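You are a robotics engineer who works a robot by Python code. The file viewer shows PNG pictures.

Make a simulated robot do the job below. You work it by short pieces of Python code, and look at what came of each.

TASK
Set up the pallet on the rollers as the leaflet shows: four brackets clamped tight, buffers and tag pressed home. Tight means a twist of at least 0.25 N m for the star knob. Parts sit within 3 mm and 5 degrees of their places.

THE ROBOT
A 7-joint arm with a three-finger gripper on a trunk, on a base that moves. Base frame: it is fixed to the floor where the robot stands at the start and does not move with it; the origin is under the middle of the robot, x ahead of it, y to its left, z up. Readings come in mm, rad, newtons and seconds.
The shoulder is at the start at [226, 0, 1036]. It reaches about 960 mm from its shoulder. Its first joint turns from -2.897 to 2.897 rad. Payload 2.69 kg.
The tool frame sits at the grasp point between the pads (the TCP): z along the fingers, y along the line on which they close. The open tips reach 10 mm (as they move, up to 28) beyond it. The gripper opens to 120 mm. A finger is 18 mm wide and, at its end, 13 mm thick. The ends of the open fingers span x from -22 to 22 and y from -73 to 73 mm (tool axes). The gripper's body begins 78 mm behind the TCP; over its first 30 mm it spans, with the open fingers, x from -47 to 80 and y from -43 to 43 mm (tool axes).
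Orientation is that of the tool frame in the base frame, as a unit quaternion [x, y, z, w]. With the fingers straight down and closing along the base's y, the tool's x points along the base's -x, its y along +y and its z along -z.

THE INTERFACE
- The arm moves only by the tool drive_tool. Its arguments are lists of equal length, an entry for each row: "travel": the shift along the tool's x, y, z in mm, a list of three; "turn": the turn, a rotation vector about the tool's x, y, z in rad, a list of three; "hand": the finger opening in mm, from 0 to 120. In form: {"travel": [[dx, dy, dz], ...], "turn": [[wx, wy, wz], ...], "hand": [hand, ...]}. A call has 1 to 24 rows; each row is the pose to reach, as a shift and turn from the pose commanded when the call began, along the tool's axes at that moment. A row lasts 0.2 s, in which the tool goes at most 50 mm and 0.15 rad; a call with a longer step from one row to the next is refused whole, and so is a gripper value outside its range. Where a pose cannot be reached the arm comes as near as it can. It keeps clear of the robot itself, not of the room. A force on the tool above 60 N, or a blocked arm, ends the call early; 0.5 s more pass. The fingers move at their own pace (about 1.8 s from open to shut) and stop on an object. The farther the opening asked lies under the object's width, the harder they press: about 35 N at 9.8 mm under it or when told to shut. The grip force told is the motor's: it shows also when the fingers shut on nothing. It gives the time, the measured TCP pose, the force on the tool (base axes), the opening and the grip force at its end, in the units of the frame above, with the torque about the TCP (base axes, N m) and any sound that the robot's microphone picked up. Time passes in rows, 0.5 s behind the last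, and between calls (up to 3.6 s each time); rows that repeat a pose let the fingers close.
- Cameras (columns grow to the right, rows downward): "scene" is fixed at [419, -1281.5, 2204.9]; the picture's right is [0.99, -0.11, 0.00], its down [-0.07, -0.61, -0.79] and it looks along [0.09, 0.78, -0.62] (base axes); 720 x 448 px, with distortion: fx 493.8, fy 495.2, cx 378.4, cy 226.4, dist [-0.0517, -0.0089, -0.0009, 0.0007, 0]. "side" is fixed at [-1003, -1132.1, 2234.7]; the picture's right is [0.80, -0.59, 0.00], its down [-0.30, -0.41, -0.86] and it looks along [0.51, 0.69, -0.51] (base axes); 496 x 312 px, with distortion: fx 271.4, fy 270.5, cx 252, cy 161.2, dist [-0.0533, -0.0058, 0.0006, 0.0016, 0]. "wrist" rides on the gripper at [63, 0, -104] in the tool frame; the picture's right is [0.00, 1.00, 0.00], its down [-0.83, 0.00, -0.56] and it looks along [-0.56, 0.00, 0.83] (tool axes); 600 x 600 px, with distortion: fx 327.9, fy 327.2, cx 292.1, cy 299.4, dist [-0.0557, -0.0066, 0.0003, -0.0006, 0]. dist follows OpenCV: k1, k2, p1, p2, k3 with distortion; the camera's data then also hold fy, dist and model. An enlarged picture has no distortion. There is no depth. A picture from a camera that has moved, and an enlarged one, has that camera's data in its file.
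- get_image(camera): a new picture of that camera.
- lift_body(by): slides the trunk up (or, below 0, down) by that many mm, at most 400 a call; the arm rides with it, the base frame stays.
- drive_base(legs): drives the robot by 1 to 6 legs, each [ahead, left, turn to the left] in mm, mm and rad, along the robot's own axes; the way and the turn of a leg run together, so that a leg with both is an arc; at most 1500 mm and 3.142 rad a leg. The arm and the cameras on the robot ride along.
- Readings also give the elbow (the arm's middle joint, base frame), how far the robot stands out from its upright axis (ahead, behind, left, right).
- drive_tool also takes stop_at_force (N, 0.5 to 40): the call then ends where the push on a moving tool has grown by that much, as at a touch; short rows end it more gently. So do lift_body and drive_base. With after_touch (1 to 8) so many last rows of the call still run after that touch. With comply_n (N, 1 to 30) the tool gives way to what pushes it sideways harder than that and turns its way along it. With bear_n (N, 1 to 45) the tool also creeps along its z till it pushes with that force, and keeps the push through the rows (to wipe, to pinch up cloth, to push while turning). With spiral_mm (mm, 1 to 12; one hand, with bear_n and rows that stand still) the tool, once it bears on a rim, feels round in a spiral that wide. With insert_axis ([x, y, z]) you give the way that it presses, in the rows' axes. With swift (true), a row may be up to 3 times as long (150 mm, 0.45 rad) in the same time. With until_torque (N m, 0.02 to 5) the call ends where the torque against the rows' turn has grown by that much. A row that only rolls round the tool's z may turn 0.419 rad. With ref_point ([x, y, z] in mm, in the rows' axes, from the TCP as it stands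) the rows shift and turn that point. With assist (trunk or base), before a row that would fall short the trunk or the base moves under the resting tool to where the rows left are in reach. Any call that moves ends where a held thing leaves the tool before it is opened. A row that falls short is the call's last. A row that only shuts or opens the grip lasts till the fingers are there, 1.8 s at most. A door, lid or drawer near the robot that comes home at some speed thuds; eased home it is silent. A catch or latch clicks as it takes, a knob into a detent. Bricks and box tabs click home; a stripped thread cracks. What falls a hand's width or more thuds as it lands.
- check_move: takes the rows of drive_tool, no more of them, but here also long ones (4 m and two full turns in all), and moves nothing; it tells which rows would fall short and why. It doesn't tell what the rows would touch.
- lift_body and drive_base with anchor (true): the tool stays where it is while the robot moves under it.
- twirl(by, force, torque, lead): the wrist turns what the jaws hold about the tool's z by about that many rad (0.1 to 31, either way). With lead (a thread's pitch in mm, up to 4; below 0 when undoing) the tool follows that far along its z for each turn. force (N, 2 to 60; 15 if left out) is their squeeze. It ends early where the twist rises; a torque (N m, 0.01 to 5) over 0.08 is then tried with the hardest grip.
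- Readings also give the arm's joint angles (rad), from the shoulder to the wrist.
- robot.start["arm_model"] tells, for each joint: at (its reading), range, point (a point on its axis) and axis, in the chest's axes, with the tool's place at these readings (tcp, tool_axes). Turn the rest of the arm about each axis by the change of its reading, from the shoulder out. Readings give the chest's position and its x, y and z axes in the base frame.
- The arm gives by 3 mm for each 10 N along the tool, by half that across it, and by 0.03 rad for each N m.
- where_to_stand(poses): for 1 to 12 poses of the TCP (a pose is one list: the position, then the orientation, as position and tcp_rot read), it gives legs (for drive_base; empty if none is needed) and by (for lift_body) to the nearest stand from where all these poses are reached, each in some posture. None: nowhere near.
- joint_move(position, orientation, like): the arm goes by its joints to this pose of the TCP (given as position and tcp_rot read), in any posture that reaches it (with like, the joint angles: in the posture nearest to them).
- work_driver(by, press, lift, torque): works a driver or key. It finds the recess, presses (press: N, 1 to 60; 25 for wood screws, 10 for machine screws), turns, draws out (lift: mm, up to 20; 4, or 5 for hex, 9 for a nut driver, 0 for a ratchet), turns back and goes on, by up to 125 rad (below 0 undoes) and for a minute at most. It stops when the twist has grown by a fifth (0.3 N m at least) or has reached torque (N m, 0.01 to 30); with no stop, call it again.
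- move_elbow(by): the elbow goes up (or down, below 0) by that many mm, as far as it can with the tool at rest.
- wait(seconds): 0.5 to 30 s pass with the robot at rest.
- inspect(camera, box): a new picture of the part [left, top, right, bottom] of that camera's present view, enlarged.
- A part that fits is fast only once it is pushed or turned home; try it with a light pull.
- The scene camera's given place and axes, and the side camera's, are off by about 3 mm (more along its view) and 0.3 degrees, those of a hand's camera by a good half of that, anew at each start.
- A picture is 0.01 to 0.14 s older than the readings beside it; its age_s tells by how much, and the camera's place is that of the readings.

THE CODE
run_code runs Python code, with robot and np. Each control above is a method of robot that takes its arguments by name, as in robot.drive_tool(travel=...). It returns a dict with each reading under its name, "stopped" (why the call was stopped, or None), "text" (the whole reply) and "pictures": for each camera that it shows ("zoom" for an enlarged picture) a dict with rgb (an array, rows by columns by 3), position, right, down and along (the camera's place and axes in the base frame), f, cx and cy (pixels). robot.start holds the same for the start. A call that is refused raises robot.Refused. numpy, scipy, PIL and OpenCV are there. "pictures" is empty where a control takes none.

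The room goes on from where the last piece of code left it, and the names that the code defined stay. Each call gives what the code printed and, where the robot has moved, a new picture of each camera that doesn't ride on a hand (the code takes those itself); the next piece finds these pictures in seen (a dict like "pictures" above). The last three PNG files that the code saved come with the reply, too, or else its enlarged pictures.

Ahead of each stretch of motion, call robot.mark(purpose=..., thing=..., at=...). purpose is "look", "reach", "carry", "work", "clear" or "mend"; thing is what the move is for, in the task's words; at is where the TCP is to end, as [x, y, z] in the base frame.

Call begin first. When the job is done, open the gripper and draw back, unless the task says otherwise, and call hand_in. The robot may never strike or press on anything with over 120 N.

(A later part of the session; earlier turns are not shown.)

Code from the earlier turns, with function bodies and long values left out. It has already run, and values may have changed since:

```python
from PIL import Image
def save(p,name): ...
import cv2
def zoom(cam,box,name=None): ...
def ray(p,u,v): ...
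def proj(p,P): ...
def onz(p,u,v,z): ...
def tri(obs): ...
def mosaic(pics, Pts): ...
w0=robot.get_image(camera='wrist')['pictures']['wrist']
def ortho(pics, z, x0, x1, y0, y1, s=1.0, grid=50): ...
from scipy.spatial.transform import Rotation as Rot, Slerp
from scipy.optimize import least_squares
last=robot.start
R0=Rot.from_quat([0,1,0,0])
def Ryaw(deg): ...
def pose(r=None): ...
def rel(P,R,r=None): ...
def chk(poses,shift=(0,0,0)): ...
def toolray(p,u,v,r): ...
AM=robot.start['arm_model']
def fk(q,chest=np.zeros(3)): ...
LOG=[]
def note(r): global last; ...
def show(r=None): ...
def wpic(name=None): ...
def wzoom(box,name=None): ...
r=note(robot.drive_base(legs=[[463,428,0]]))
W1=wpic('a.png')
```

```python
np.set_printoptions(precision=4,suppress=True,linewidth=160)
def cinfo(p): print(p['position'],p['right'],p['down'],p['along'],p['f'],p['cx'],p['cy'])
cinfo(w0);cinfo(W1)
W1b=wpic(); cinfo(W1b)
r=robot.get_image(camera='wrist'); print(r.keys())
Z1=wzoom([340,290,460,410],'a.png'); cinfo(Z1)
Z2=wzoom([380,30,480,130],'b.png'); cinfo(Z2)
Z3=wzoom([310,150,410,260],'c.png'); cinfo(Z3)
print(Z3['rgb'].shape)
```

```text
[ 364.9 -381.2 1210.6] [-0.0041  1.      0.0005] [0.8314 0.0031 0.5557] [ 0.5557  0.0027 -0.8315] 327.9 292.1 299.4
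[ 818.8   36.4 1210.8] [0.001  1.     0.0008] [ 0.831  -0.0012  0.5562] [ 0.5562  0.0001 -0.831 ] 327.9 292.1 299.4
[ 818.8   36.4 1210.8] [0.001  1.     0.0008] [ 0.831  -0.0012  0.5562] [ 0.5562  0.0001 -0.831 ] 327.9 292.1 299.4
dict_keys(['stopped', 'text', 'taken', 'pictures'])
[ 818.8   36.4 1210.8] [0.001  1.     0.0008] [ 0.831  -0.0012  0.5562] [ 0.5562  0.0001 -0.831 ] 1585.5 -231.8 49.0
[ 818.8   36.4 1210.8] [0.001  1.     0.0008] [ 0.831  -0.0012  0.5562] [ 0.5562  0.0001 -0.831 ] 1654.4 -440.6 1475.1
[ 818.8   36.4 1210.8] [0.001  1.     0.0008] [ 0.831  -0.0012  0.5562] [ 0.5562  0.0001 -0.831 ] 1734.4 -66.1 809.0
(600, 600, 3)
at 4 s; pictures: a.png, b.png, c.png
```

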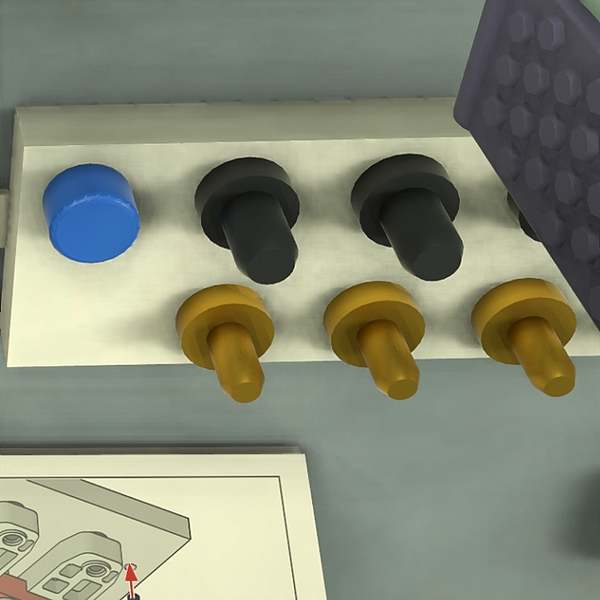

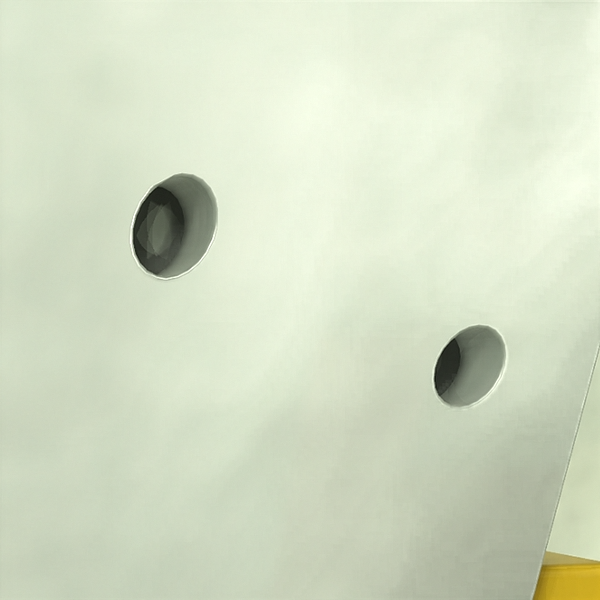

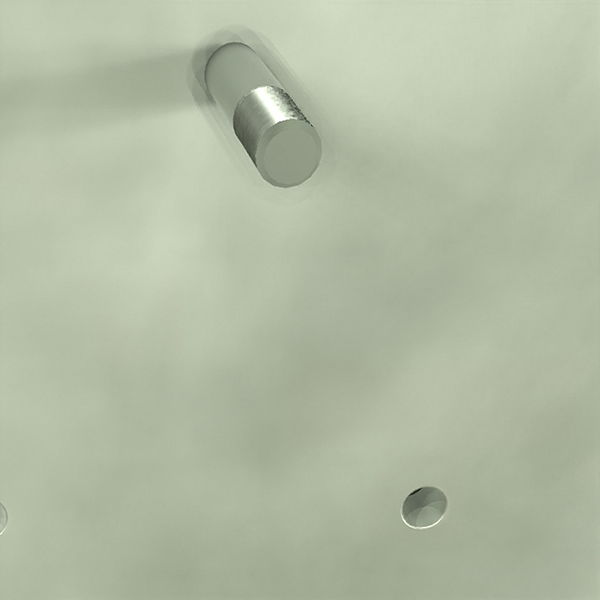

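```python
r=note(robot.wait(seconds=0.5)); print(r['text'])
W1=wpic(); cinfo(W1)
def wz_at(P,half=50,name=None,ref=None):
    ref=ref or wpic()
    u,v=proj(ref,P); u=np.clip(u,half,600-half); v=np.clip(v,half,600-half)
    return wzoom([u-half,v-half,u+half,v+half],name)
V1=[]
for u,v in [(60,65),(150,70),(195,70),(300,65),(430,75),(150,175),(350,170),(175,246),(260,246),(340,244),(400,245),(220,335),(300,360),(380,345),(420,345)]:
    V1.append(wzoom([u-50,v-50,u+50,v+50]))
im=ortho(V1,885,760,1220,-220,320,2.5); Image.fromarray(im).save('a.png')
```

```text
clock: 4.6
position: [883.1, 35.7, 1107.1]
tcp_rot: [0.002, 1.0, 0.0, 0.0]
force: [-0.4, 0.1, 0.3]
mean force: [0.19, -0.03, 0.24]
torque: [-0.01, 0.0, -0.01]
width: 119.9
finger_force: 0.0
joint angles: [0.157, 1.922, 1.047, 1.7, 1.112, 2.005, 1.087]
elbow: [1005.6, 334.2, 1177.0]
trunk travel left (down, up): [-613.0, 0.0]
robot x, y, heading: [457.2, 416.6, 0.001]
stands out: [620.0, 306.0, 306.0, 462.0]
chest position: [581.6, 417.6, 1036.8]
chest axes: [[1.0, -0.0061, 0.0], [0.0061, 1.0, 0.0], [0.0, 0.0, 1.0]]
[ 818.9   36.5 1210.9] [0.0009 1.     0.0008] [ 0.8309 -0.0012  0.5563] [ 0.5563  0.0001 -0.8309] 327.9 292.1 299.4
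at 5 s; pictures: scene, side, a.png
```

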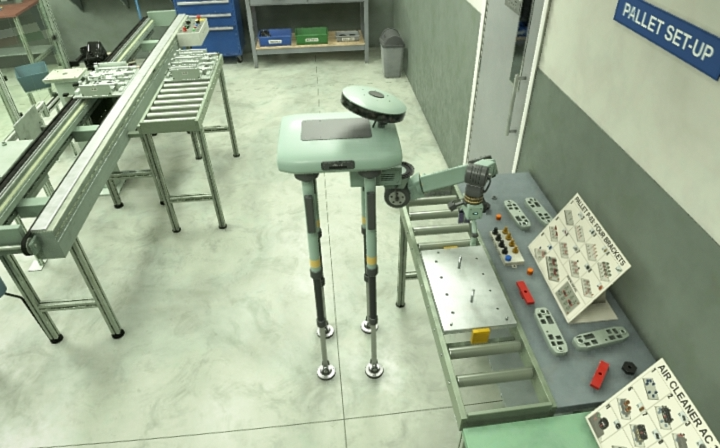

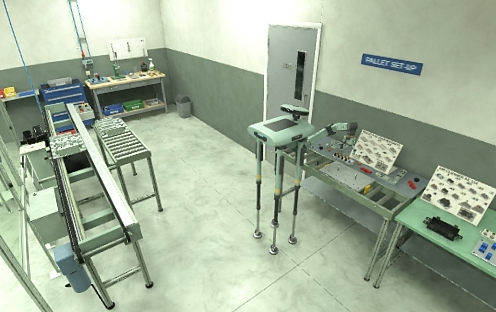

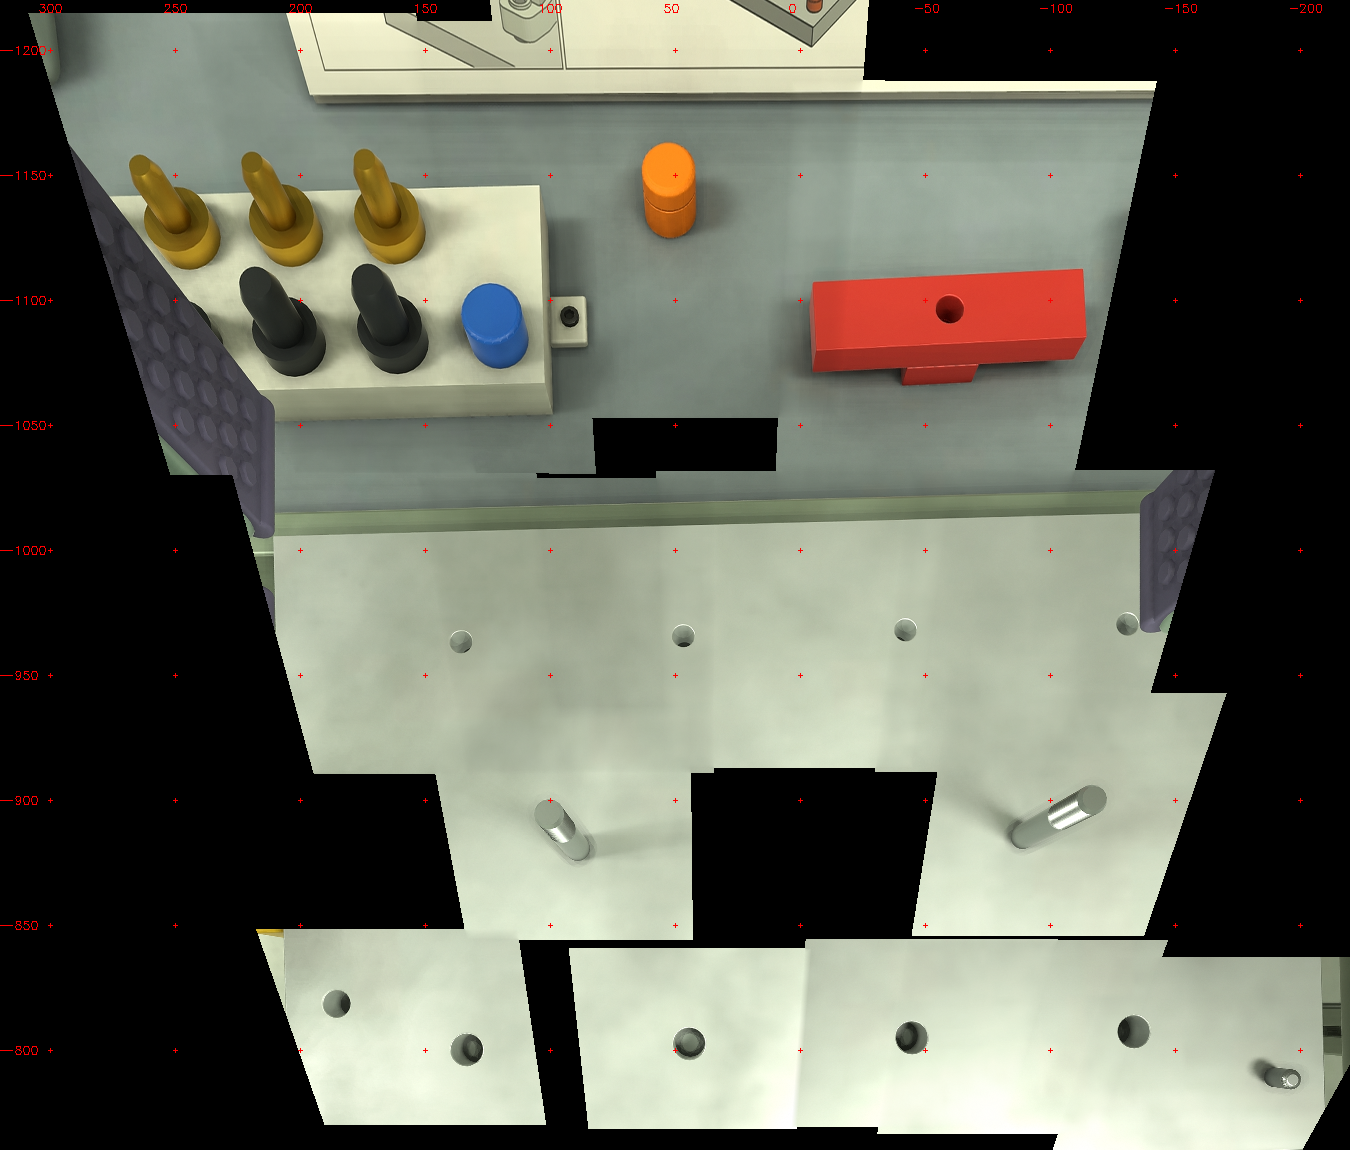

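```python
np.set_printoptions(precision=2,suppress=True,linewidth=170)
cmdP=np.array([882.6,35.9,1107.0]); cmdR=Ryaw(np.degrees(-0.005)); cmdH=120.
def resync():
    global cmdP,cmdR
    cmdP,cmdR=pose()
def plan(wps,v=42.,w=0.13,blend=30.,acc=2.0,dec=2.5,start=None):
    # wps: list of (P,R,hand); returns rows along a rounded polyline
    P0,Rs,H0=start or (cmdP,cmdR,cmdH)
    Ps=[np.array(P0,float)];Rr=[Rs];Hs=[H0]
    for P,R,h in wps:
        Ps.append(np.array(P,float)); Rr.append(R if R is not None else Rr[-1]); Hs.append(h if h is not None else Hs[-1])
    n=len(Ps)-1; L=[max(np.linalg.norm(Ps[i+1]-Ps[i]),1e-6) for i in range(n)]
    def lin(s):
        i=min(int(s),n-1); return Ps[i]+(s-i)*(Ps[i+1]-Ps[i])
    bl=blend if hasattr(blend,'__len__') else [blend]*(n-1)
    def pos(s):
        for k in range(1,n):
            a=min(bl[k-1]/L[k-1],0.5 if k>1 else 0.95); b=min(bl[k-1]/L[k],0.5 if k<n-1 else 0.95)
            if n==2 or True:
                if k-a<=s<=k+b and a>0 and b>0:
                    t=0.5*(s-(k-a))/a if s<k else 0.5+0.5*(s-k)/b
                    return (1-t)**2*lin(k-a)+2*t*(1-t)*Ps[k]+t*t*lin(k+b)
        return lin(s)
    def rot(s):
        i=min(int(s),n-1); return Rr[i]*Rot.from_rotvec((s-i)*(Rr[i].inv()*Rr[i+1]).as_rotvec())
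    ss=np.linspace(0,n,60*n+1); pp=np.array([pos(s) for s in ss]); rr=[rot(s) for s in ss]
    c=np.r_[0,np.cumsum([max(np.linalg.norm(pp[i+1]-pp[i])/v,(rr[i].inv()*rr[i+1]).magnitude()/w,1e-6) for i in range(len(ss)-1)])]
    for N in range(1,200):
        k=np.arange(N); sp=np.minimum(1,np.minimum((k+0.7)/acc,(N-k-0.5)/dec))
        if sp.sum()>=c[-1]: break
    cs=np.cumsum(sp)/sp.sum()*c[-1]; sv=np.interp(cs,c,ss); sv[-1]=n
    return [(pos(s),rot(s),Hs[min(int(np.ceil(s-1e-9)),n)]) for s in sv]
def send(rows,check=False,**kw):
    global cmdP,cmdR,cmdH
    t=[cmdR.inv().apply(P-cmdP).tolist() for P,R,h in rows]; w=[(cmdR.inv()*R).as_rotvec().tolist() for P,R,h in rows]; hh=[float(h) for P,R,h in rows]
    if check: return robot.check_move(travel=t,turn=w,hand=hh)['text']
    r=note(robot.drive_tool(travel=t,turn=w,hand=hh,**kw))
    cmdH=hh[-1]
    if r['stopped'] or 'bear_n' in kw or 'comply_n' in kw: resync()
    else: cmdP,cmdR=np.array(rows[-1][0],float),rows[-1][1]
    LOG[-1]['cmd']=(cmdP.copy(),cmdR)
    return r
def go(wps,hold=0,quiet=False,pl={},**kw):
    rows=plan(wps,**pl); rows+= [rows[-1]]*hold
    nch=int(np.ceil(len(rows)/24)); sz=int(np.ceil(len(rows)/nch))
    for i in range(0,len(rows),sz):
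        r=send(rows[i:i+sz],**kw)
        if r['stopped']: break
    if not quiet:
        show(); print('   meas-cmd',pose()[0]-cmdP,(pose()[1]*cmdR.inv()).as_rotvec()*1000,'rows',len(rows))
        extra=[l for l in r['text'].split('\n') if l.split(':')[0] not in ('clock','position','tcp_rot','force','torque','width','finger_force','joint angles','elbow','trunk travel left (down, up)','robot x, y, heading','stands out','chest position','chest axes')]
        if extra: print('   ',extra)
    return r
def camrel(p):
    P,R=p['tcp']; M=np.array([p['right'],p['down'],p['along']]).T
    return R.inv().apply(np.array(p['position'])-P), R.inv().as_matrix()@M
robot.mark(purpose='reach',thing='black pin',at=[1085,163,920])
rows=plan([((1085,163,972),Ryaw(0),34)]); print(len(rows),send(rows,check=True))
go([((1085,163,972),Ryaw(0),34)],hold=1)
W2=wpic('a.png'); print(camrel(W1)[0],camrel(W2)[0]); np.set_printoptions(precision=4); print(camrel(W1)[1],camrel(W2)[1]); np.set_printoptions(precision=2)
Z=wzoom([200,150,400,350],'b.png')
SZ=zoom('scene',[445,190,565,265],'c.png')
print(last['chest position'],last['elbow'])
```

```text
9 every row is in reach
t 7.0 pos [1084.9  163.1  972. ] ypr [ 0.12  0.23 -0.23] F [-0.7, 0.3, -0.1] T [-0.03, 0.0, 0.03] w 34.0 ff 0.0 stop None q [-0.375, 1.817, 1.325, 1.789, 1.271, 1.747, 1.663]
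   meas-cmd [-0.1  0.1  0. ] [-4.  4.  2.] rows 10
    ["joints allow a turn about the tool's z of: [1.396, -4.712]"]
[  64.2     0.54 -103.8 ] [  63.12   -1.49 -103.34]
[[ 0.0031 -0.8309 -0.5563]
 [ 1.      0.0021  0.0023]
 [-0.0008 -0.5563  0.8309]] [[ 0.0037 -0.8306 -0.5568]
 [ 1.      0.0016  0.004 ]
 [-0.0025 -0.5568  0.8306]]
[582.5, 418.6, 1036.8] [1016.8, 510.5, 1131.6]
at 7 s; pictures: scene, side, a.png, b.png, c.png
```

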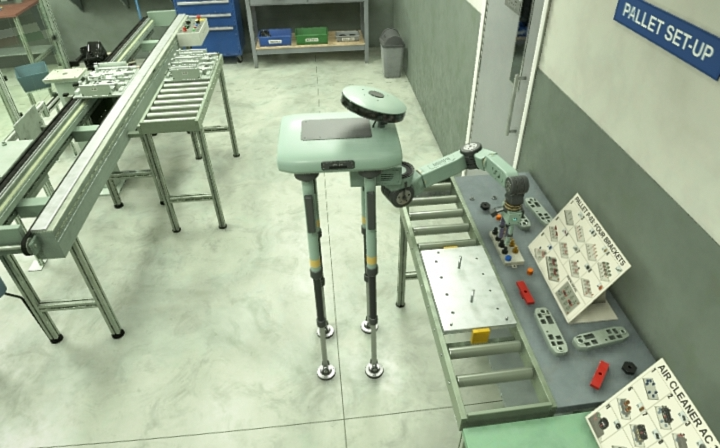

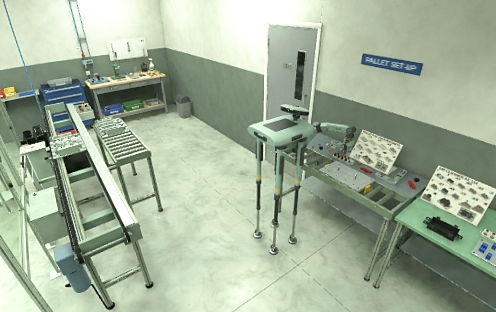

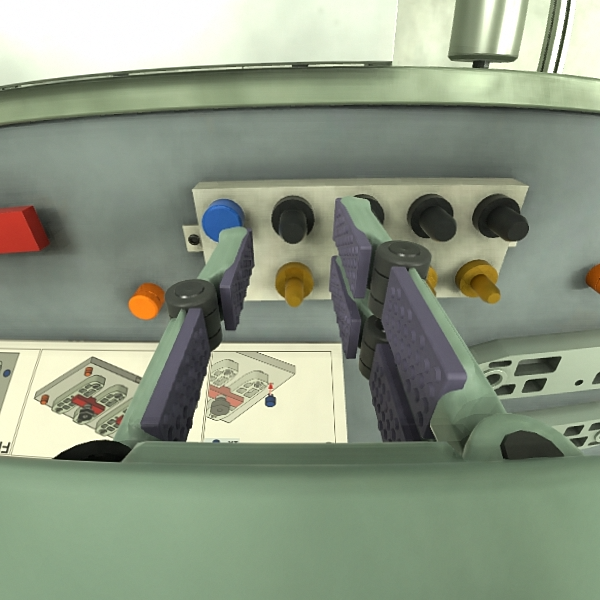

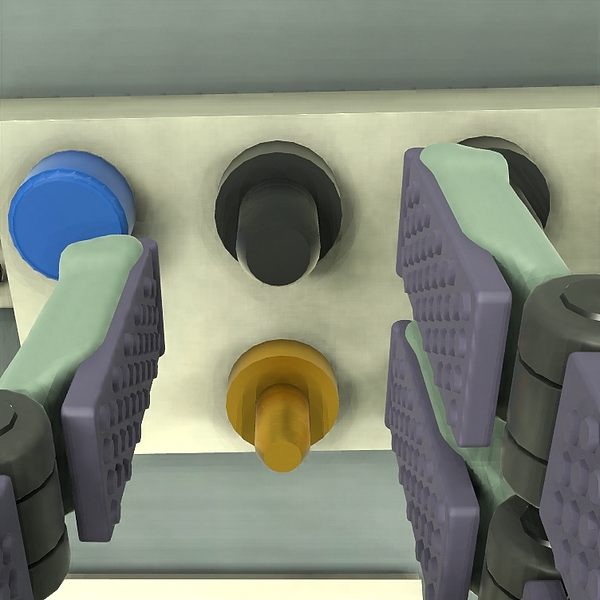

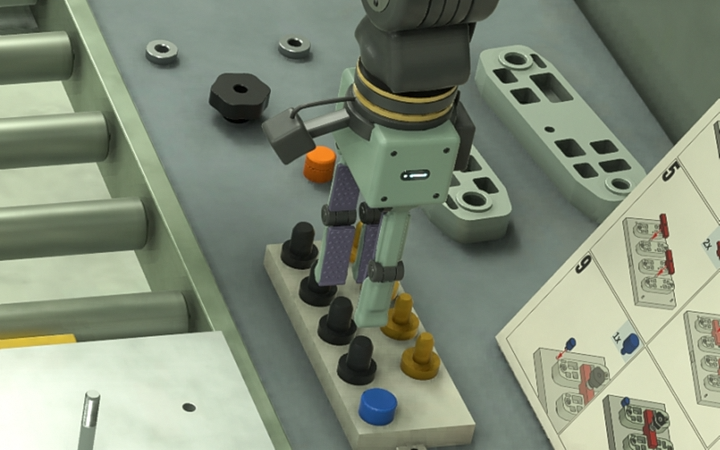

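```python
MC=Rot.from_matrix(np.array([camrel(W1)[1],camrel(W2)[1]])).mean().as_matrix()   # camera axes in tool frame (cols right,down,along)
TC=np.array([63.8,-0.9,-103.7])
def intool(p,TCx=None,MCx=None):
    q=dict(p); t=TC if TCx is None else TCx; M=MC if MCx is None else MCx
    q['position']=t; q['right'],q['down'],q['along']=M.T; return q
Zt=intool(Z)
for uv,yy in [((405,150),17),((397,272),17),((478,297),17),((463,445),17),((392,323),17),((385,424),17),((446,513),17),((158,242),-17),((164,353),-17),((108,402),-17),((112,540),-17)]:
    d=ray(Zt,*uv); print(uv,TC+d*(yy-TC[1])/d[1])
Za=wzoom([310,180,410,280],'a.png'); Zb=wzoom([195,215,295,315],'b.png'); Zc=wzoom([243,170,343,270],'c.png')
Zd=wzoom([243,230,343,330]); Ze=wzoom([180,170,280,270]); Zf=wzoom([385,170,485,270]); Zg=wzoom([450,170,550,270]); Zh=wzoom([430,235,530,335])
Zi=wzoom([305,245,425,365]); Zj=wzoom([180,240,300,360])
V2=[Za,Zb,Zc,Zd,Ze,Zf,Zg,Zh,wzoom([100,250,200,350])]
```

```text
(405, 150) [24.71 17.   27.74]
(397, 272) [ 7.64 17.   26.18]
(478, 297) [ 28.04  17.   -26.37]
(463, 445) [ 13.71  17.   -28.13]
(392, 323) [-1.04 17.   27.26]
(385, 424) [-18.34  17.    26.24]
(446, 513) [  3.01  17.   -24.69]
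(158, 242) [ 12.68 -17.    24.73]
(164, 353) [ -3.89 -17.    22.91]
(108, 402) [ 15.09 -17.   -22.73]
(112, 540) [  2.29 -17.   -28.29]
at 7 s; pictures: a.png, b.png, c.png
```

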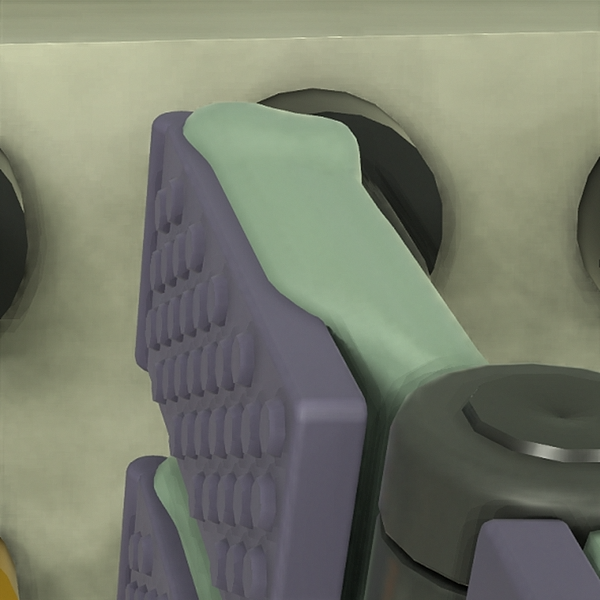

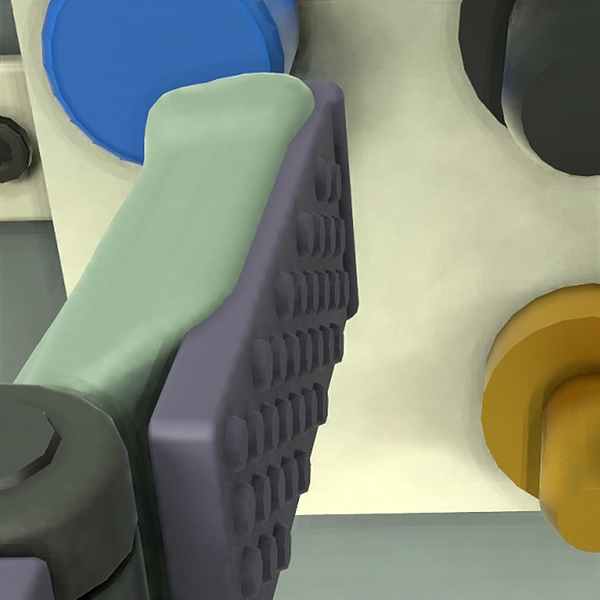

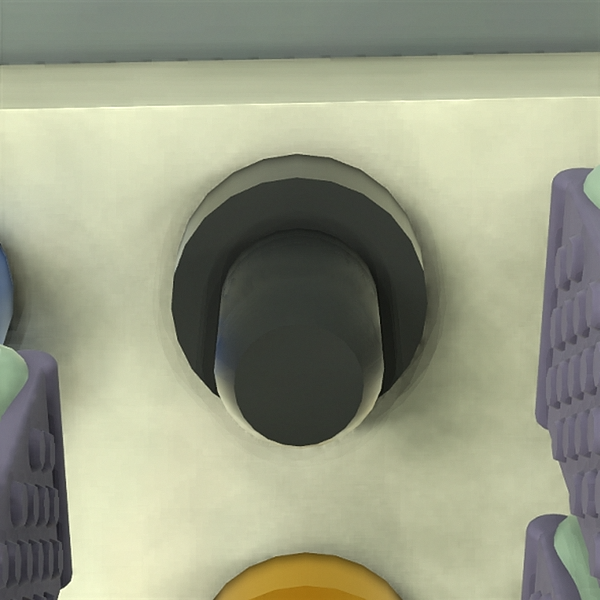

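```python
TC=np.array([60.5,-0.7,-102.2])
from scipy.ndimage import map_coordinates, gaussian_filter
def fix(p):
    # camera place from the TCP reading and my own mount estimate
    q=dict(p); M=np.array([p['right'],p['down'],p['along']]).T; U,_,Vt=np.linalg.svd(M); M=U@Vt
    Rt=M@MC0.T; q['Rt']=Rot.from_matrix(Rt); q['position']=p['tcp'][0]+Rt@TC; q['right'],q['down'],q['along']=(Rt@MC).T; return q
MC0=MC.copy()
def edgepts(p,Pm,Nm,search=8,pol=0,sig=1.0):
    im=gaussian_filter(p['rgb'].astype(float),(sig,sig,0))
    uv=proj(p,Pm); n=proj(p,Pm+0.1*Nm)-uv; n/=np.linalg.norm(n,axis=1)[:,None]
    ts=np.arange(-search,search+.01,0.25); out=[]
    h,w=im.shape[:2]
    for a,b in zip(uv,n):
        q=a+ts[:,None]*b
        if q.min()<1 or q[:,0].max()>w-2 or q[:,1].max()>h-2: out.append((np.nan,np.nan,0)); continue
        pr=np.stack([map_coordinates(im[...,c],[q[:,1],q[:,0]],order=1) for c in range(3)],1)
        g=np.gradient(pr,axis=0)*4
        m=np.linalg.norm(g,axis=1) if pol==0 else np.maximum(0,pol*g.sum(1))/1.73
        m=gaussian_filter(m,1.5); i=np.argmax(m[2:-2])+2
        out.append((*q[i],m[i]))
    return np.array(out)
def fitcirc(p,C,r,arcs=((0,360),),search=(10,4),pol=0,fixr=False,thr=1.0,N=None,ret=False):
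    C=np.array(C,float)
    ang=np.radians(np.concatenate([np.arange(a,b,4.) for a,b in arcs])); U=np.stack([np.cos(ang),np.sin(ang),0*ang],1)
    for s in search:
        e=edgepts(p,C+r*U,U,s,pol); ok=e[:,2]>thr
        Q=np.array([onz(p,u,v,C[2]) for u,v,_ in e[ok]])
        f=lambda x:np.linalg.norm(Q[:,:2]-x[:2],axis=1)-(r if fixr else x[2])
        x=least_squares(f,[C[0],C[1],r],loss='soft_l1',f_scale=0.1).x
        x=least_squares(f,x,loss='cauchy',f_scale=0.08).x
        C[:2]=x[:2]; r=r if fixr else x[2]
    res=f(x); q=np.mean(np.abs(res)<0.2)*ok.mean()
    return C,r,round(q,2)
def draw(p,circs,name=None,pts=()):
    im=p['rgb'].copy(); a=np.radians(np.arange(0,360,10)); U=np.stack([np.cos(a),np.sin(a),0*a],1)
    for c in circs:
        C,r=c[0],c[1]
        for u,v in proj(p,np.array(C)+r*U): cv2.circle(im,(int(round(u*16)),int(round(v*16))),16,(255,0,255),-1,cv2.LINE_AA,4)
        u,v=proj(p,np.array(C)); cv2.drawMarker(im,(int(round(u)),int(round(v))),(255,0,0),0,9,1)
    for P in pts:
        u,v=proj(p,np.array(P)); cv2.drawMarker(im,(int(round(u)),int(round(v))),(0,255,255),0,11,1)
    if name: Image.fromarray(im).save(name)
    return im
A=fix(Z1); B=fix(Z); Bc=fix(Zc)
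for n,obs in dict(blacktop=[(A,270,259),(Bc,298,383)],brasstop=[(A,246,391),(B,284,456)],tagtop=[(A,95,229),(B,66,224)],rackNL=[(A,24,146),(fix(W2),192,187)],rackFL=[(A,9,366),(fix(V2[-1]),0,0)][:1]+[(fix(Ze),0,0)][:0]+[(fix(W2),0,0)][:0]+[(A,9,366)]).items():
    try: print(n,*tri(obs))
    except Exception as e: print(n,e)
for z in (888,890,892):
    c1=fitcirc(A,onz(A,247,207,z),13,arcs=((100,260),(270,300)),search=(8,4)); c2=fitcirc(Bc,onz(Bc,300,303,z),13,arcs=((60,300),),search=(8,4)); print(z,c1,c2)
draw(A,[c1],'a.png');draw(Bc,[c2],'b.png');
```

```text
blacktop [1095.07  163.74  900.47] [array([-2.7,  2.3]), array([ 6.9, -6.6])]
brasstop [1140.25  164.99  902.64] [array([-0.9,  1.2]), array([ 1.1, -1.5])]
tagtop [1093.94  121.02  889.22] [array([-0.6,  0.7]), array([ 0.8, -0.9])]
rackNL [1076.22  102.74  876.1 ] [array([ 0.2, -0.2]), array([-0.1,  0.1])]
rackFL [ 749.35   19.9  1282.04] [array([-0., -0.]), array([-0., -0.])]
888 (array([1089.55,  161.44,  888.  ]), np.float64(12.762123245603895), np.float64(1.0)) (array([1092.65,  163.16,  888.  ]), np.float64(12.697730757044008), np.float64(1.0))
890 (array([1081.47,  157.66,  890.  ]), np.float64(12.34483066942214), np.float64(0.92)) (array([1091.92,  163.15,  890.  ]), np.float64(12.55800411064853), np.float64(1.0))
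892 (array([1079.89,  156.9 ,  892.  ]), np.float64(12.297507148955644), np.float64(0.92)) (array([1091.2 ,  163.15,  892.  ]), np.float64(12.425411015526853), np.float64(1.0))
at 7 s; pictures: a.png, b.png
```

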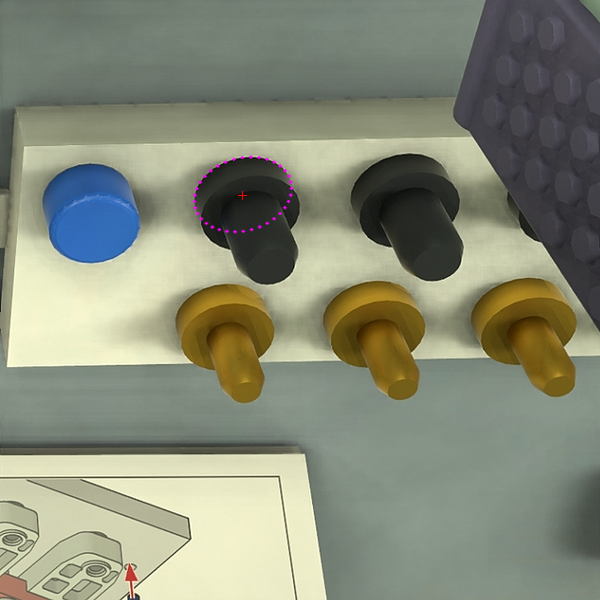

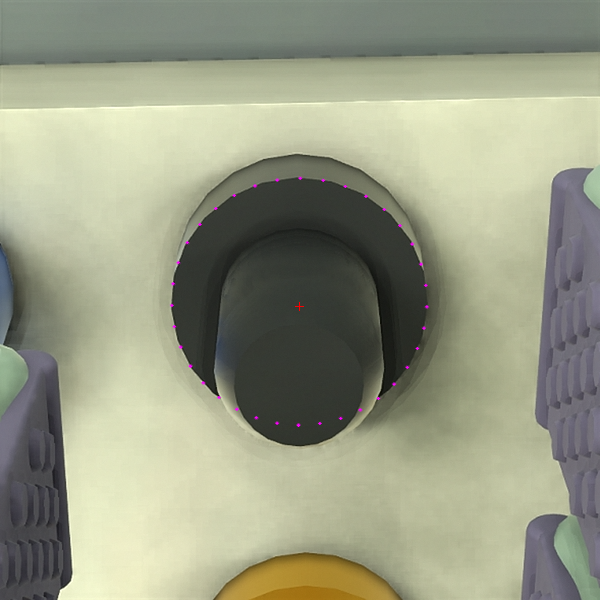

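```python
def byr(p,C,r,rtrue):
    o=np.array(p['position']); return o+(C-o)*rtrue/r
zc_=883.6
cb=fitcirc(Bc,onz(Bc,300,303,zc_),13,arcs=((60,300),),search=(8,4)); print('black collar top',cb)
# profile of the pin along its axis: find z where front edges fall
def z_of_edge(p,C,dx,u,v):
    d=ray(p,u,v); o=np.array(p['position']); t=(C[0]+dx-o[0])/d[0]; return (o+t*d)
print('collar bottom',z_of_edge(Bc,cb[0],-13,298,154.5))
print('shank foot',onz(Bc,300,229,zc_)-cb[0])
print('top centre',z_of_edge(Bc,cb[0],0,299,385))
for z in (903,905,907,909):
    print(z,fitcirc(Bc,onz(Bc,299,385,z),6,arcs=((-80,80),),search=(8,4)))
Bd=fix(Zd); cd=fitcirc(Bd,onz(Bd,305,305,zc_),13,arcs=((50,310),),search=(14,4)); print('brass collar',cd)
Bf=fix(Zf); cf=fitcirc(Bf,[cb[0][0]-2,cb[0][1]+84,zc_],13,arcs=((100,300),),search=(14,4)); print('black3',cf)
Bg=fix(Zg); cg=fitcirc(Bg,[cb[0][0]-3,cb[0][1]+126,zc_],13,arcs=((100,300),),search=(14,4)); print('black4',cg)
Bh=fix(Zh); ch=fitcirc(Bh,[cd[0][0]-3,cd[0][1]+126,zc_],13,arcs=((100,300),),search=(14,4)); print('brass4',ch)
ims=[draw(Bd,[cd]),draw(Bf,[cf]),draw(Bg,[cg]),draw(Bh,[ch])]
Image.fromarray(np.vstack([np.hstack(ims[:2]),np.hstack(ims[2:])])).save('a.png')
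```

```text
black collar top (array([1094.25,  163.17,  883.6 ]), np.float64(12.996421370421917), np.float64(1.0))
collar bottom [1081.25  163.    875.68]
shank foot [-7.9   0.06  0.  ]
top centre [1094.25  163.17  904.57]
903 (array([1094.95,  163.13,  903.  ]), np.float64(6.096363043972338), np.float64(1.0))
905 (array([1094.13,  163.12,  905.  ]), np.float64(6.027672324436746), np.float64(1.0))
907 (array([1093.31,  163.12,  907.  ]), np.float64(5.951632399915006), np.float64(1.0))
909 (array([1092.49,  163.11,  909.  ]), np.float64(5.883563389796462), np.float64(1.0))
brass collar (array([1134.8 ,  164.36,  883.6 ]), np.float64(12.488335779961973), np.float64(0.65))
black3 (array([1091.94,  247.67,  883.6 ]), np.float64(13.013146649873123), np.float64(1.0))
black4 (array([1090.79,  289.99,  883.6 ]), np.float64(13.038844563937248), np.float64(0.98))
brass4 (array([1130.51,  288.13,  883.6 ]), np.float64(12.644191159951262), np.float64(0.62))
at 7 s; pictures: a.png
```

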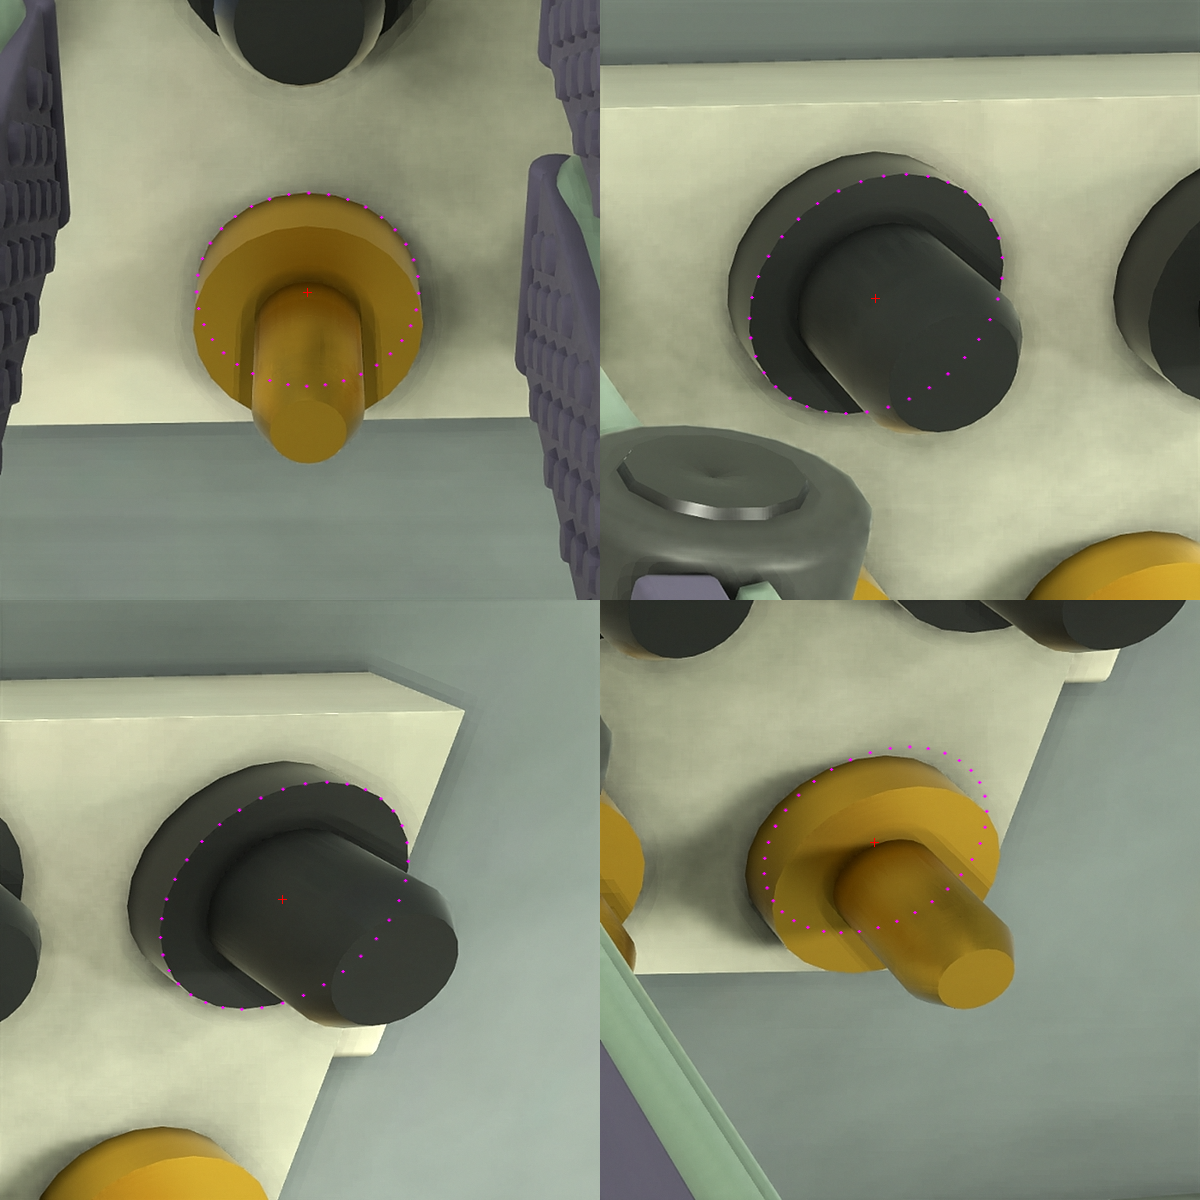

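```python
def to_cmd(P):  # place seen from the present reading -> commanded place
    return np.array(P,float)+(cmdP-pose()[0])
def grip(h,n=1):
    r=send([(cmdP,cmdR,h)]*n); show(); return r
g=to_cmd([1093.8,163.15,914.2])
robot.mark(purpose='reach',thing='black pin',at=g.tolist())
rows=plan([(g+[0,0,26],None,26),(g,None,26)],v=28,blend=15); rows+=[rows[-1],(g,cmdR,4)]
r=send(rows); show(); print(r['text'])
G1=wzoom([232,180,352,300],'a.png'); G1w=wpic('b.png')
SZ=zoom('scene',[455,205,575,280],'c.png')
```

```text
t 9.1 pos [1093.8  163.   914.8] ypr [ 0.11  0.23 -0.11] F [0.3, 0.0, -0.3] T [0.01, 0.02, 0.01] w 14.8 ff 32.2 stop None q [-0.382, 1.745, 1.414, 1.82, 1.358, 1.676, 1.67]
clock: 9.1
position: [1093.8, 163.0, 914.8]
tcp_rot: [-0.001, 1.0, -0.001, -0.002]
force: [0.3, 0.0, -0.3]
mean force: [0.09, 0.03, 0.14]
torque: [0.01, 0.02, 0.01]
width: 14.8
finger_force: 32.2
joint angles: [-0.382, 1.745, 1.414, 1.82, 1.358, 1.676, 1.67]
elbow: [1026.3, 514.5, 1103.6]
joints allow a turn about the tool's z of: [1.222, -4.712]
trunk travel left (down, up): [-613.0, 0.0]
robot x, y, heading: [457.2, 416.7, 0.001]
stands out: [687.0, 306.0, 306.0, 306.0]
chest position: [582.5, 418.6, 1036.8]
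chest axes: [[1.0, -0.0061, 0.0], [0.0061, 1.0, 0.0], [0.0, 0.0, 1.0]]
at 9 s; pictures: scene, side, a.png, b.png, c.png
```

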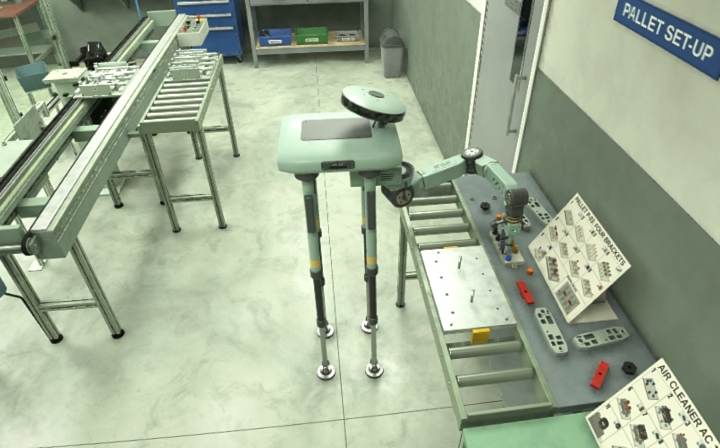

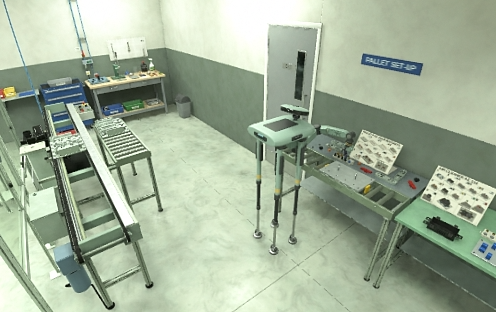

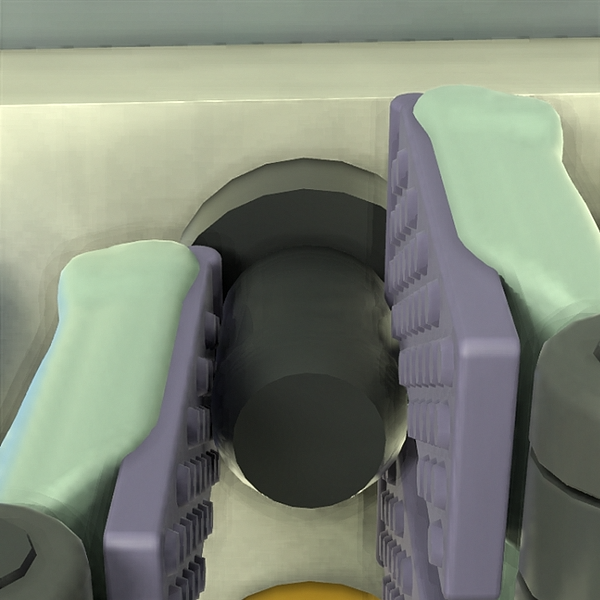

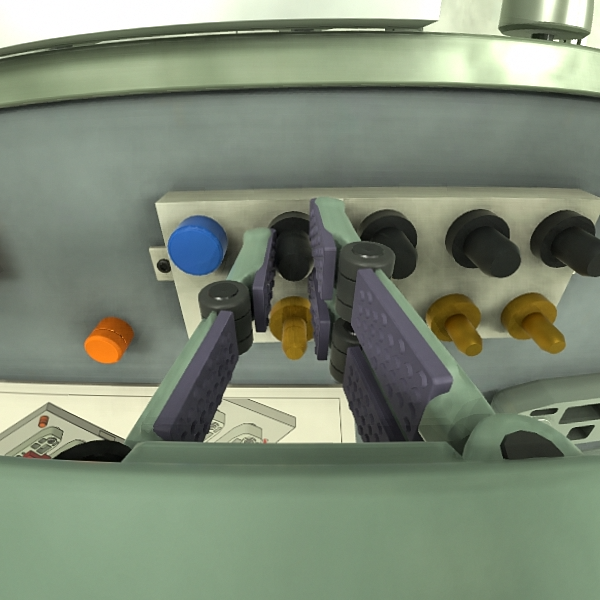

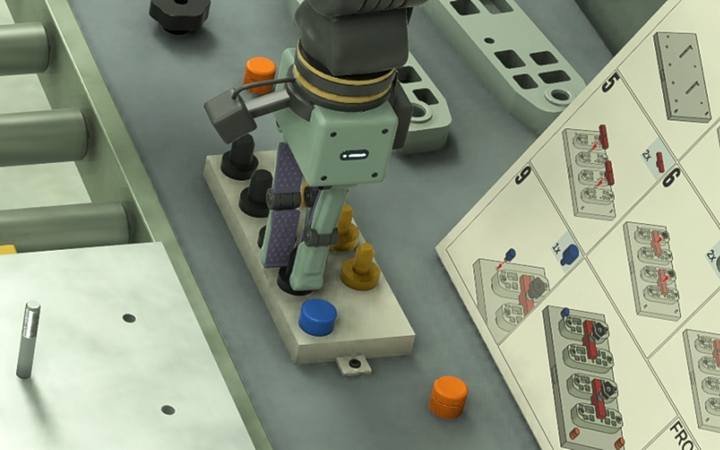

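```python
Gf=fix(G1)
c=fitcirc(Gf,onz(Gf,309,440,906),6,arcs=((0,360),),search=(8,4)); print('top',c, 'by r',byr(Gf,c[0],c[1],5.98))
c2=fitcirc(Gf,[1093.8,163.1,884.9],12.92,arcs=((140,225),),search=(12,4),fixr=True); print('collar',c2)
c3=fitcirc(Gf,[1093.8,163.1,876.9],12.92,arcs=((140,235),),search=(12,4),fixr=True); print('collar bottom',c3)
Gt=intool(G1)
for uv,yy in [((391,97),7.6),((387,245),7.6),((220,250),-7.6)]:
    d=ray(Gt,*uv); print(uv,TC+d*(yy-TC[1])/d[1], onz(Gt,*uv,26.5))
# pallet holes from V1
V1f=[fix(p) for p in V1]
def best(pics,P,m=45):
    bs=None
    for p in pics:
        u,v=proj(p,np.array(P,float)); d=min(u,v,p['rgb'].shape[1]-u,p['rgb'].shape[0]-v)
        if d>m and (bs is None or d>bs[0]): bs=(d,p)
    return bs[1] if bs else None
old=dict(N1=(800.3,133.4,6.3),N2=(802.7,44.3,6.3),N3=(805,-44.7,6.3),N4=(807.5,-133.4,6.3),F1=(963.5,135.8,4.3),F2=(966,46.7,4.3),F3=(968.3,-42.2,4.3),F4=(970.6,-131,4.3),T=(818.7,185.3,5.4))
H1={}; ims=[]
for k,(x,y,r_) in old.items():
    p=best(V1,(x,y,885)); u,v=proj(p,np.array([x,y,885.])); q=fix(p)
    c=fitcirc(q,onz(q,u,v,879.5),r_,search=(6,3)); H1[k]=c; print(k,c)
    im=draw(q,[c]); im=np.pad(im,((80,80),(80,80),(0,0))); ims.append(cv2.resize(im[int(v):int(v)+160,int(u):int(u)+160],None,fx=2,fy=2,interpolation=cv2.INTER_CUBIC))
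Image.fromarray(np.vstack([np.hstack(ims[i:i+3]) for i in (0,3,6)])).save('a.png')
```

```text
top (array([1093.15,  163.35,  906.  ]), np.float64(5.909037510126146), np.float64(0.99)) by r [1093.86  163.36  904.66]
collar (array([1093.33,  163.42,  884.9 ]), 12.92, np.float64(0.86))
collar bottom (array([1093.33,  163.41,  876.9 ]), 12.92, np.float64(1.0))
(391, 97) [18.14  7.6  39.39] [22.    6.84 26.5 ]
(387, 245) [ 5.26  7.6  37.67] [ 9.67  6.94 26.5 ]
(220, 250) [ 4.49 -7.6  38.3 ] [ 9.19 -7.02 26.5 ]
N1 (array([803.7 , 133.51, 879.5 ]), np.float64(6.575979933951197), np.float64(0.97))
N2 (array([806.15,  43.45, 879.5 ]), np.float64(6.539892782173615), np.float64(0.98))
N3 (array([808.64, -46.58, 879.5 ]), np.float64(6.611198431877225), np.float64(0.98))
N4 (array([ 811.04, -136.6 ,  879.5 ]), np.float64(6.6000002181847055), np.float64(0.88))
F1 (array([968.76, 135.82, 879.5 ]), np.float64(4.465984126519142), np.float64(1.0))
F2 (array([971.19,  45.83, 879.5 ]), np.float64(4.44413688925391), np.float64(1.0))
F3 (array([973.55, -44.07, 879.5 ]), np.float64(4.451496277414924), np.float64(1.0))
F4 (array([ 975.94, -133.93,  879.5 ]), np.float64(4.440987329312447), np.float64(0.91))
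T (array([822.31, 186.14, 879.5 ]), np.float64(5.585758468770893), np.float64(0.99))
at 9 s; pictures: a.png
```

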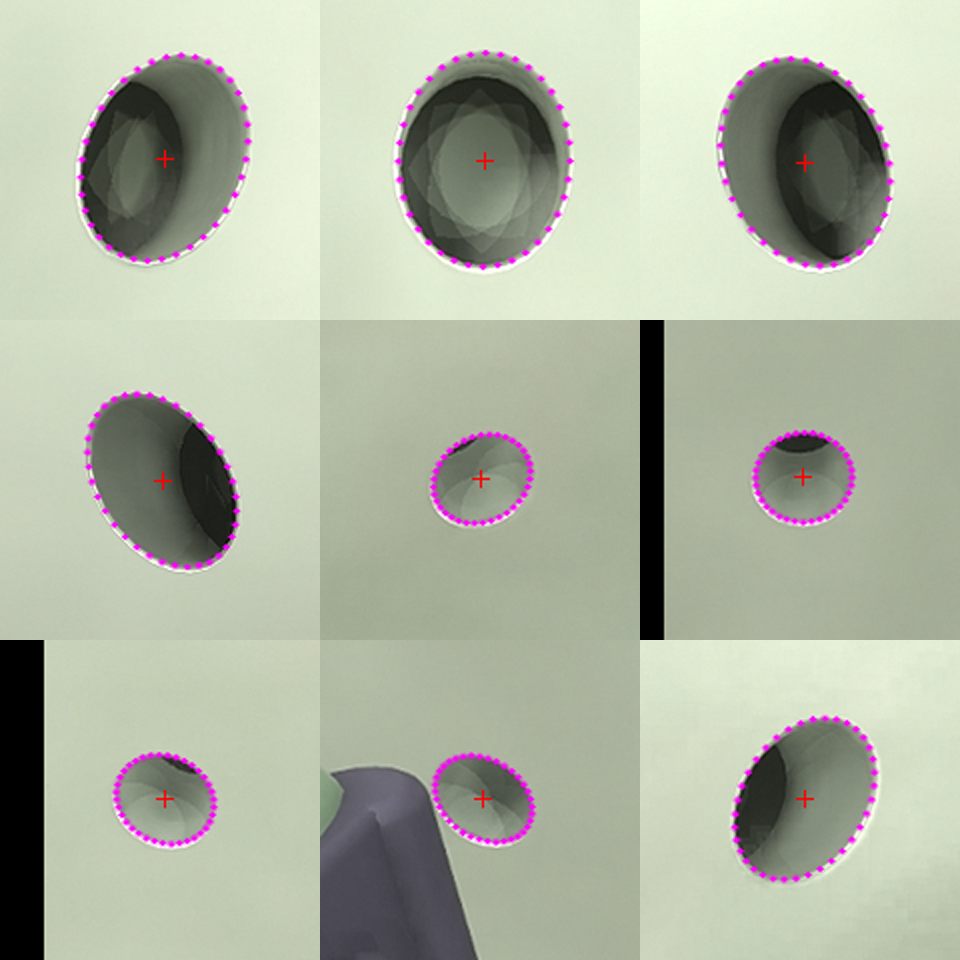

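```python
PM={f'N{i+1}':(-82.5,135-90*i,6.58) for i in range(4)}; PM.update({f'F{i+1}':(82.5,135-90*i,4.45) for i in range(4)})
def rigid2(a,b):
    a=np.array(a);b=np.array(b); ca=a.mean(0);cb=b.mean(0); za=(a-ca)@[1,1j]; zb=(b-cb)@[1,1j]
    s=(np.conj(za)*zb).sum()/(abs(za)**2).sum(); th=np.angle(s); Rm=np.array([[np.cos(th),-np.sin(th)],[np.sin(th),np.cos(th)]])
    return cb-Rm@ca,th,abs(s)
o_,th_,s_=rigid2([PM[k][:2] for k in PM],[H1[k][0][:2] for k in PM]); print(o_,np.degrees(th_),s_)
PAL=np.array([o_[0],o_[1],879.5,th_])
def pal(x,y,z=0,PALx=None):
    Q=PAL if PALx is None else PALx; c,s=np.cos(Q[3]),np.sin(Q[3]); return np.array([Q[0]+c*x-s*y,Q[1]+s*x+c*y,Q[2]+z])
def unpal(P,PALx=None):
    Q=PAL if PALx is None else PALx; c,s=np.cos(Q[3]),np.sin(Q[3]); d=np.array(P)-Q[:3]; return np.array([c*d[0]+s*d[1],-s*d[0]+c*d[1],d[2]])
print('tag',unpal(H1['T'][0])); PM['T']=(*unpal(H1['T'][0])[:2],5.58)
h=pal(*PM['N1'][:2]); print(h)
robot.mark(purpose='carry',thing='black pin',at=[h[0],h[1],917.5])
go([(cmdP+[0,0,62],None,None),(h+[60,3,100],None,None),(h+[10,0,78],None,None)],pl=dict(blend=[34,50]),hold=1)
Wn=wpic('a.png'); Zn=wzoom([232,150,352,300],'b.png')
SZ=zoom('scene',[405,205,505,270],'c.png')
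```

```text
[889.87  -0.32] 1.2661802347983613 1.0000230171727422
tag [-63.42 187.91   0.  ]
[804.41 132.82 879.5 ]
t 12.0 pos [813.2 135.6 958.9] ypr [ 0.  0. -0.] F [0.7, 0.0, 0.0] T [0.02, -0.03, 0.02] w 4.4 ff 0.1 stop stopped in row 11: the held thing left the tool; the commanded pose is now the measured one q [-0.148, 1.918, 1.192, 2.328, 1.065, 1.588, 0.883]
   meas-cmd [0. 0. 0.] [0. 0. 0.] rows 11
    ["joints allow a turn about the tool's z of: [2.269, -4.014]", 'stopped in row 11: the held thing left the tool; the commanded pose is now the measured one']
at 12 s; pictures: scene, side, a.png, b.png, c.png
```

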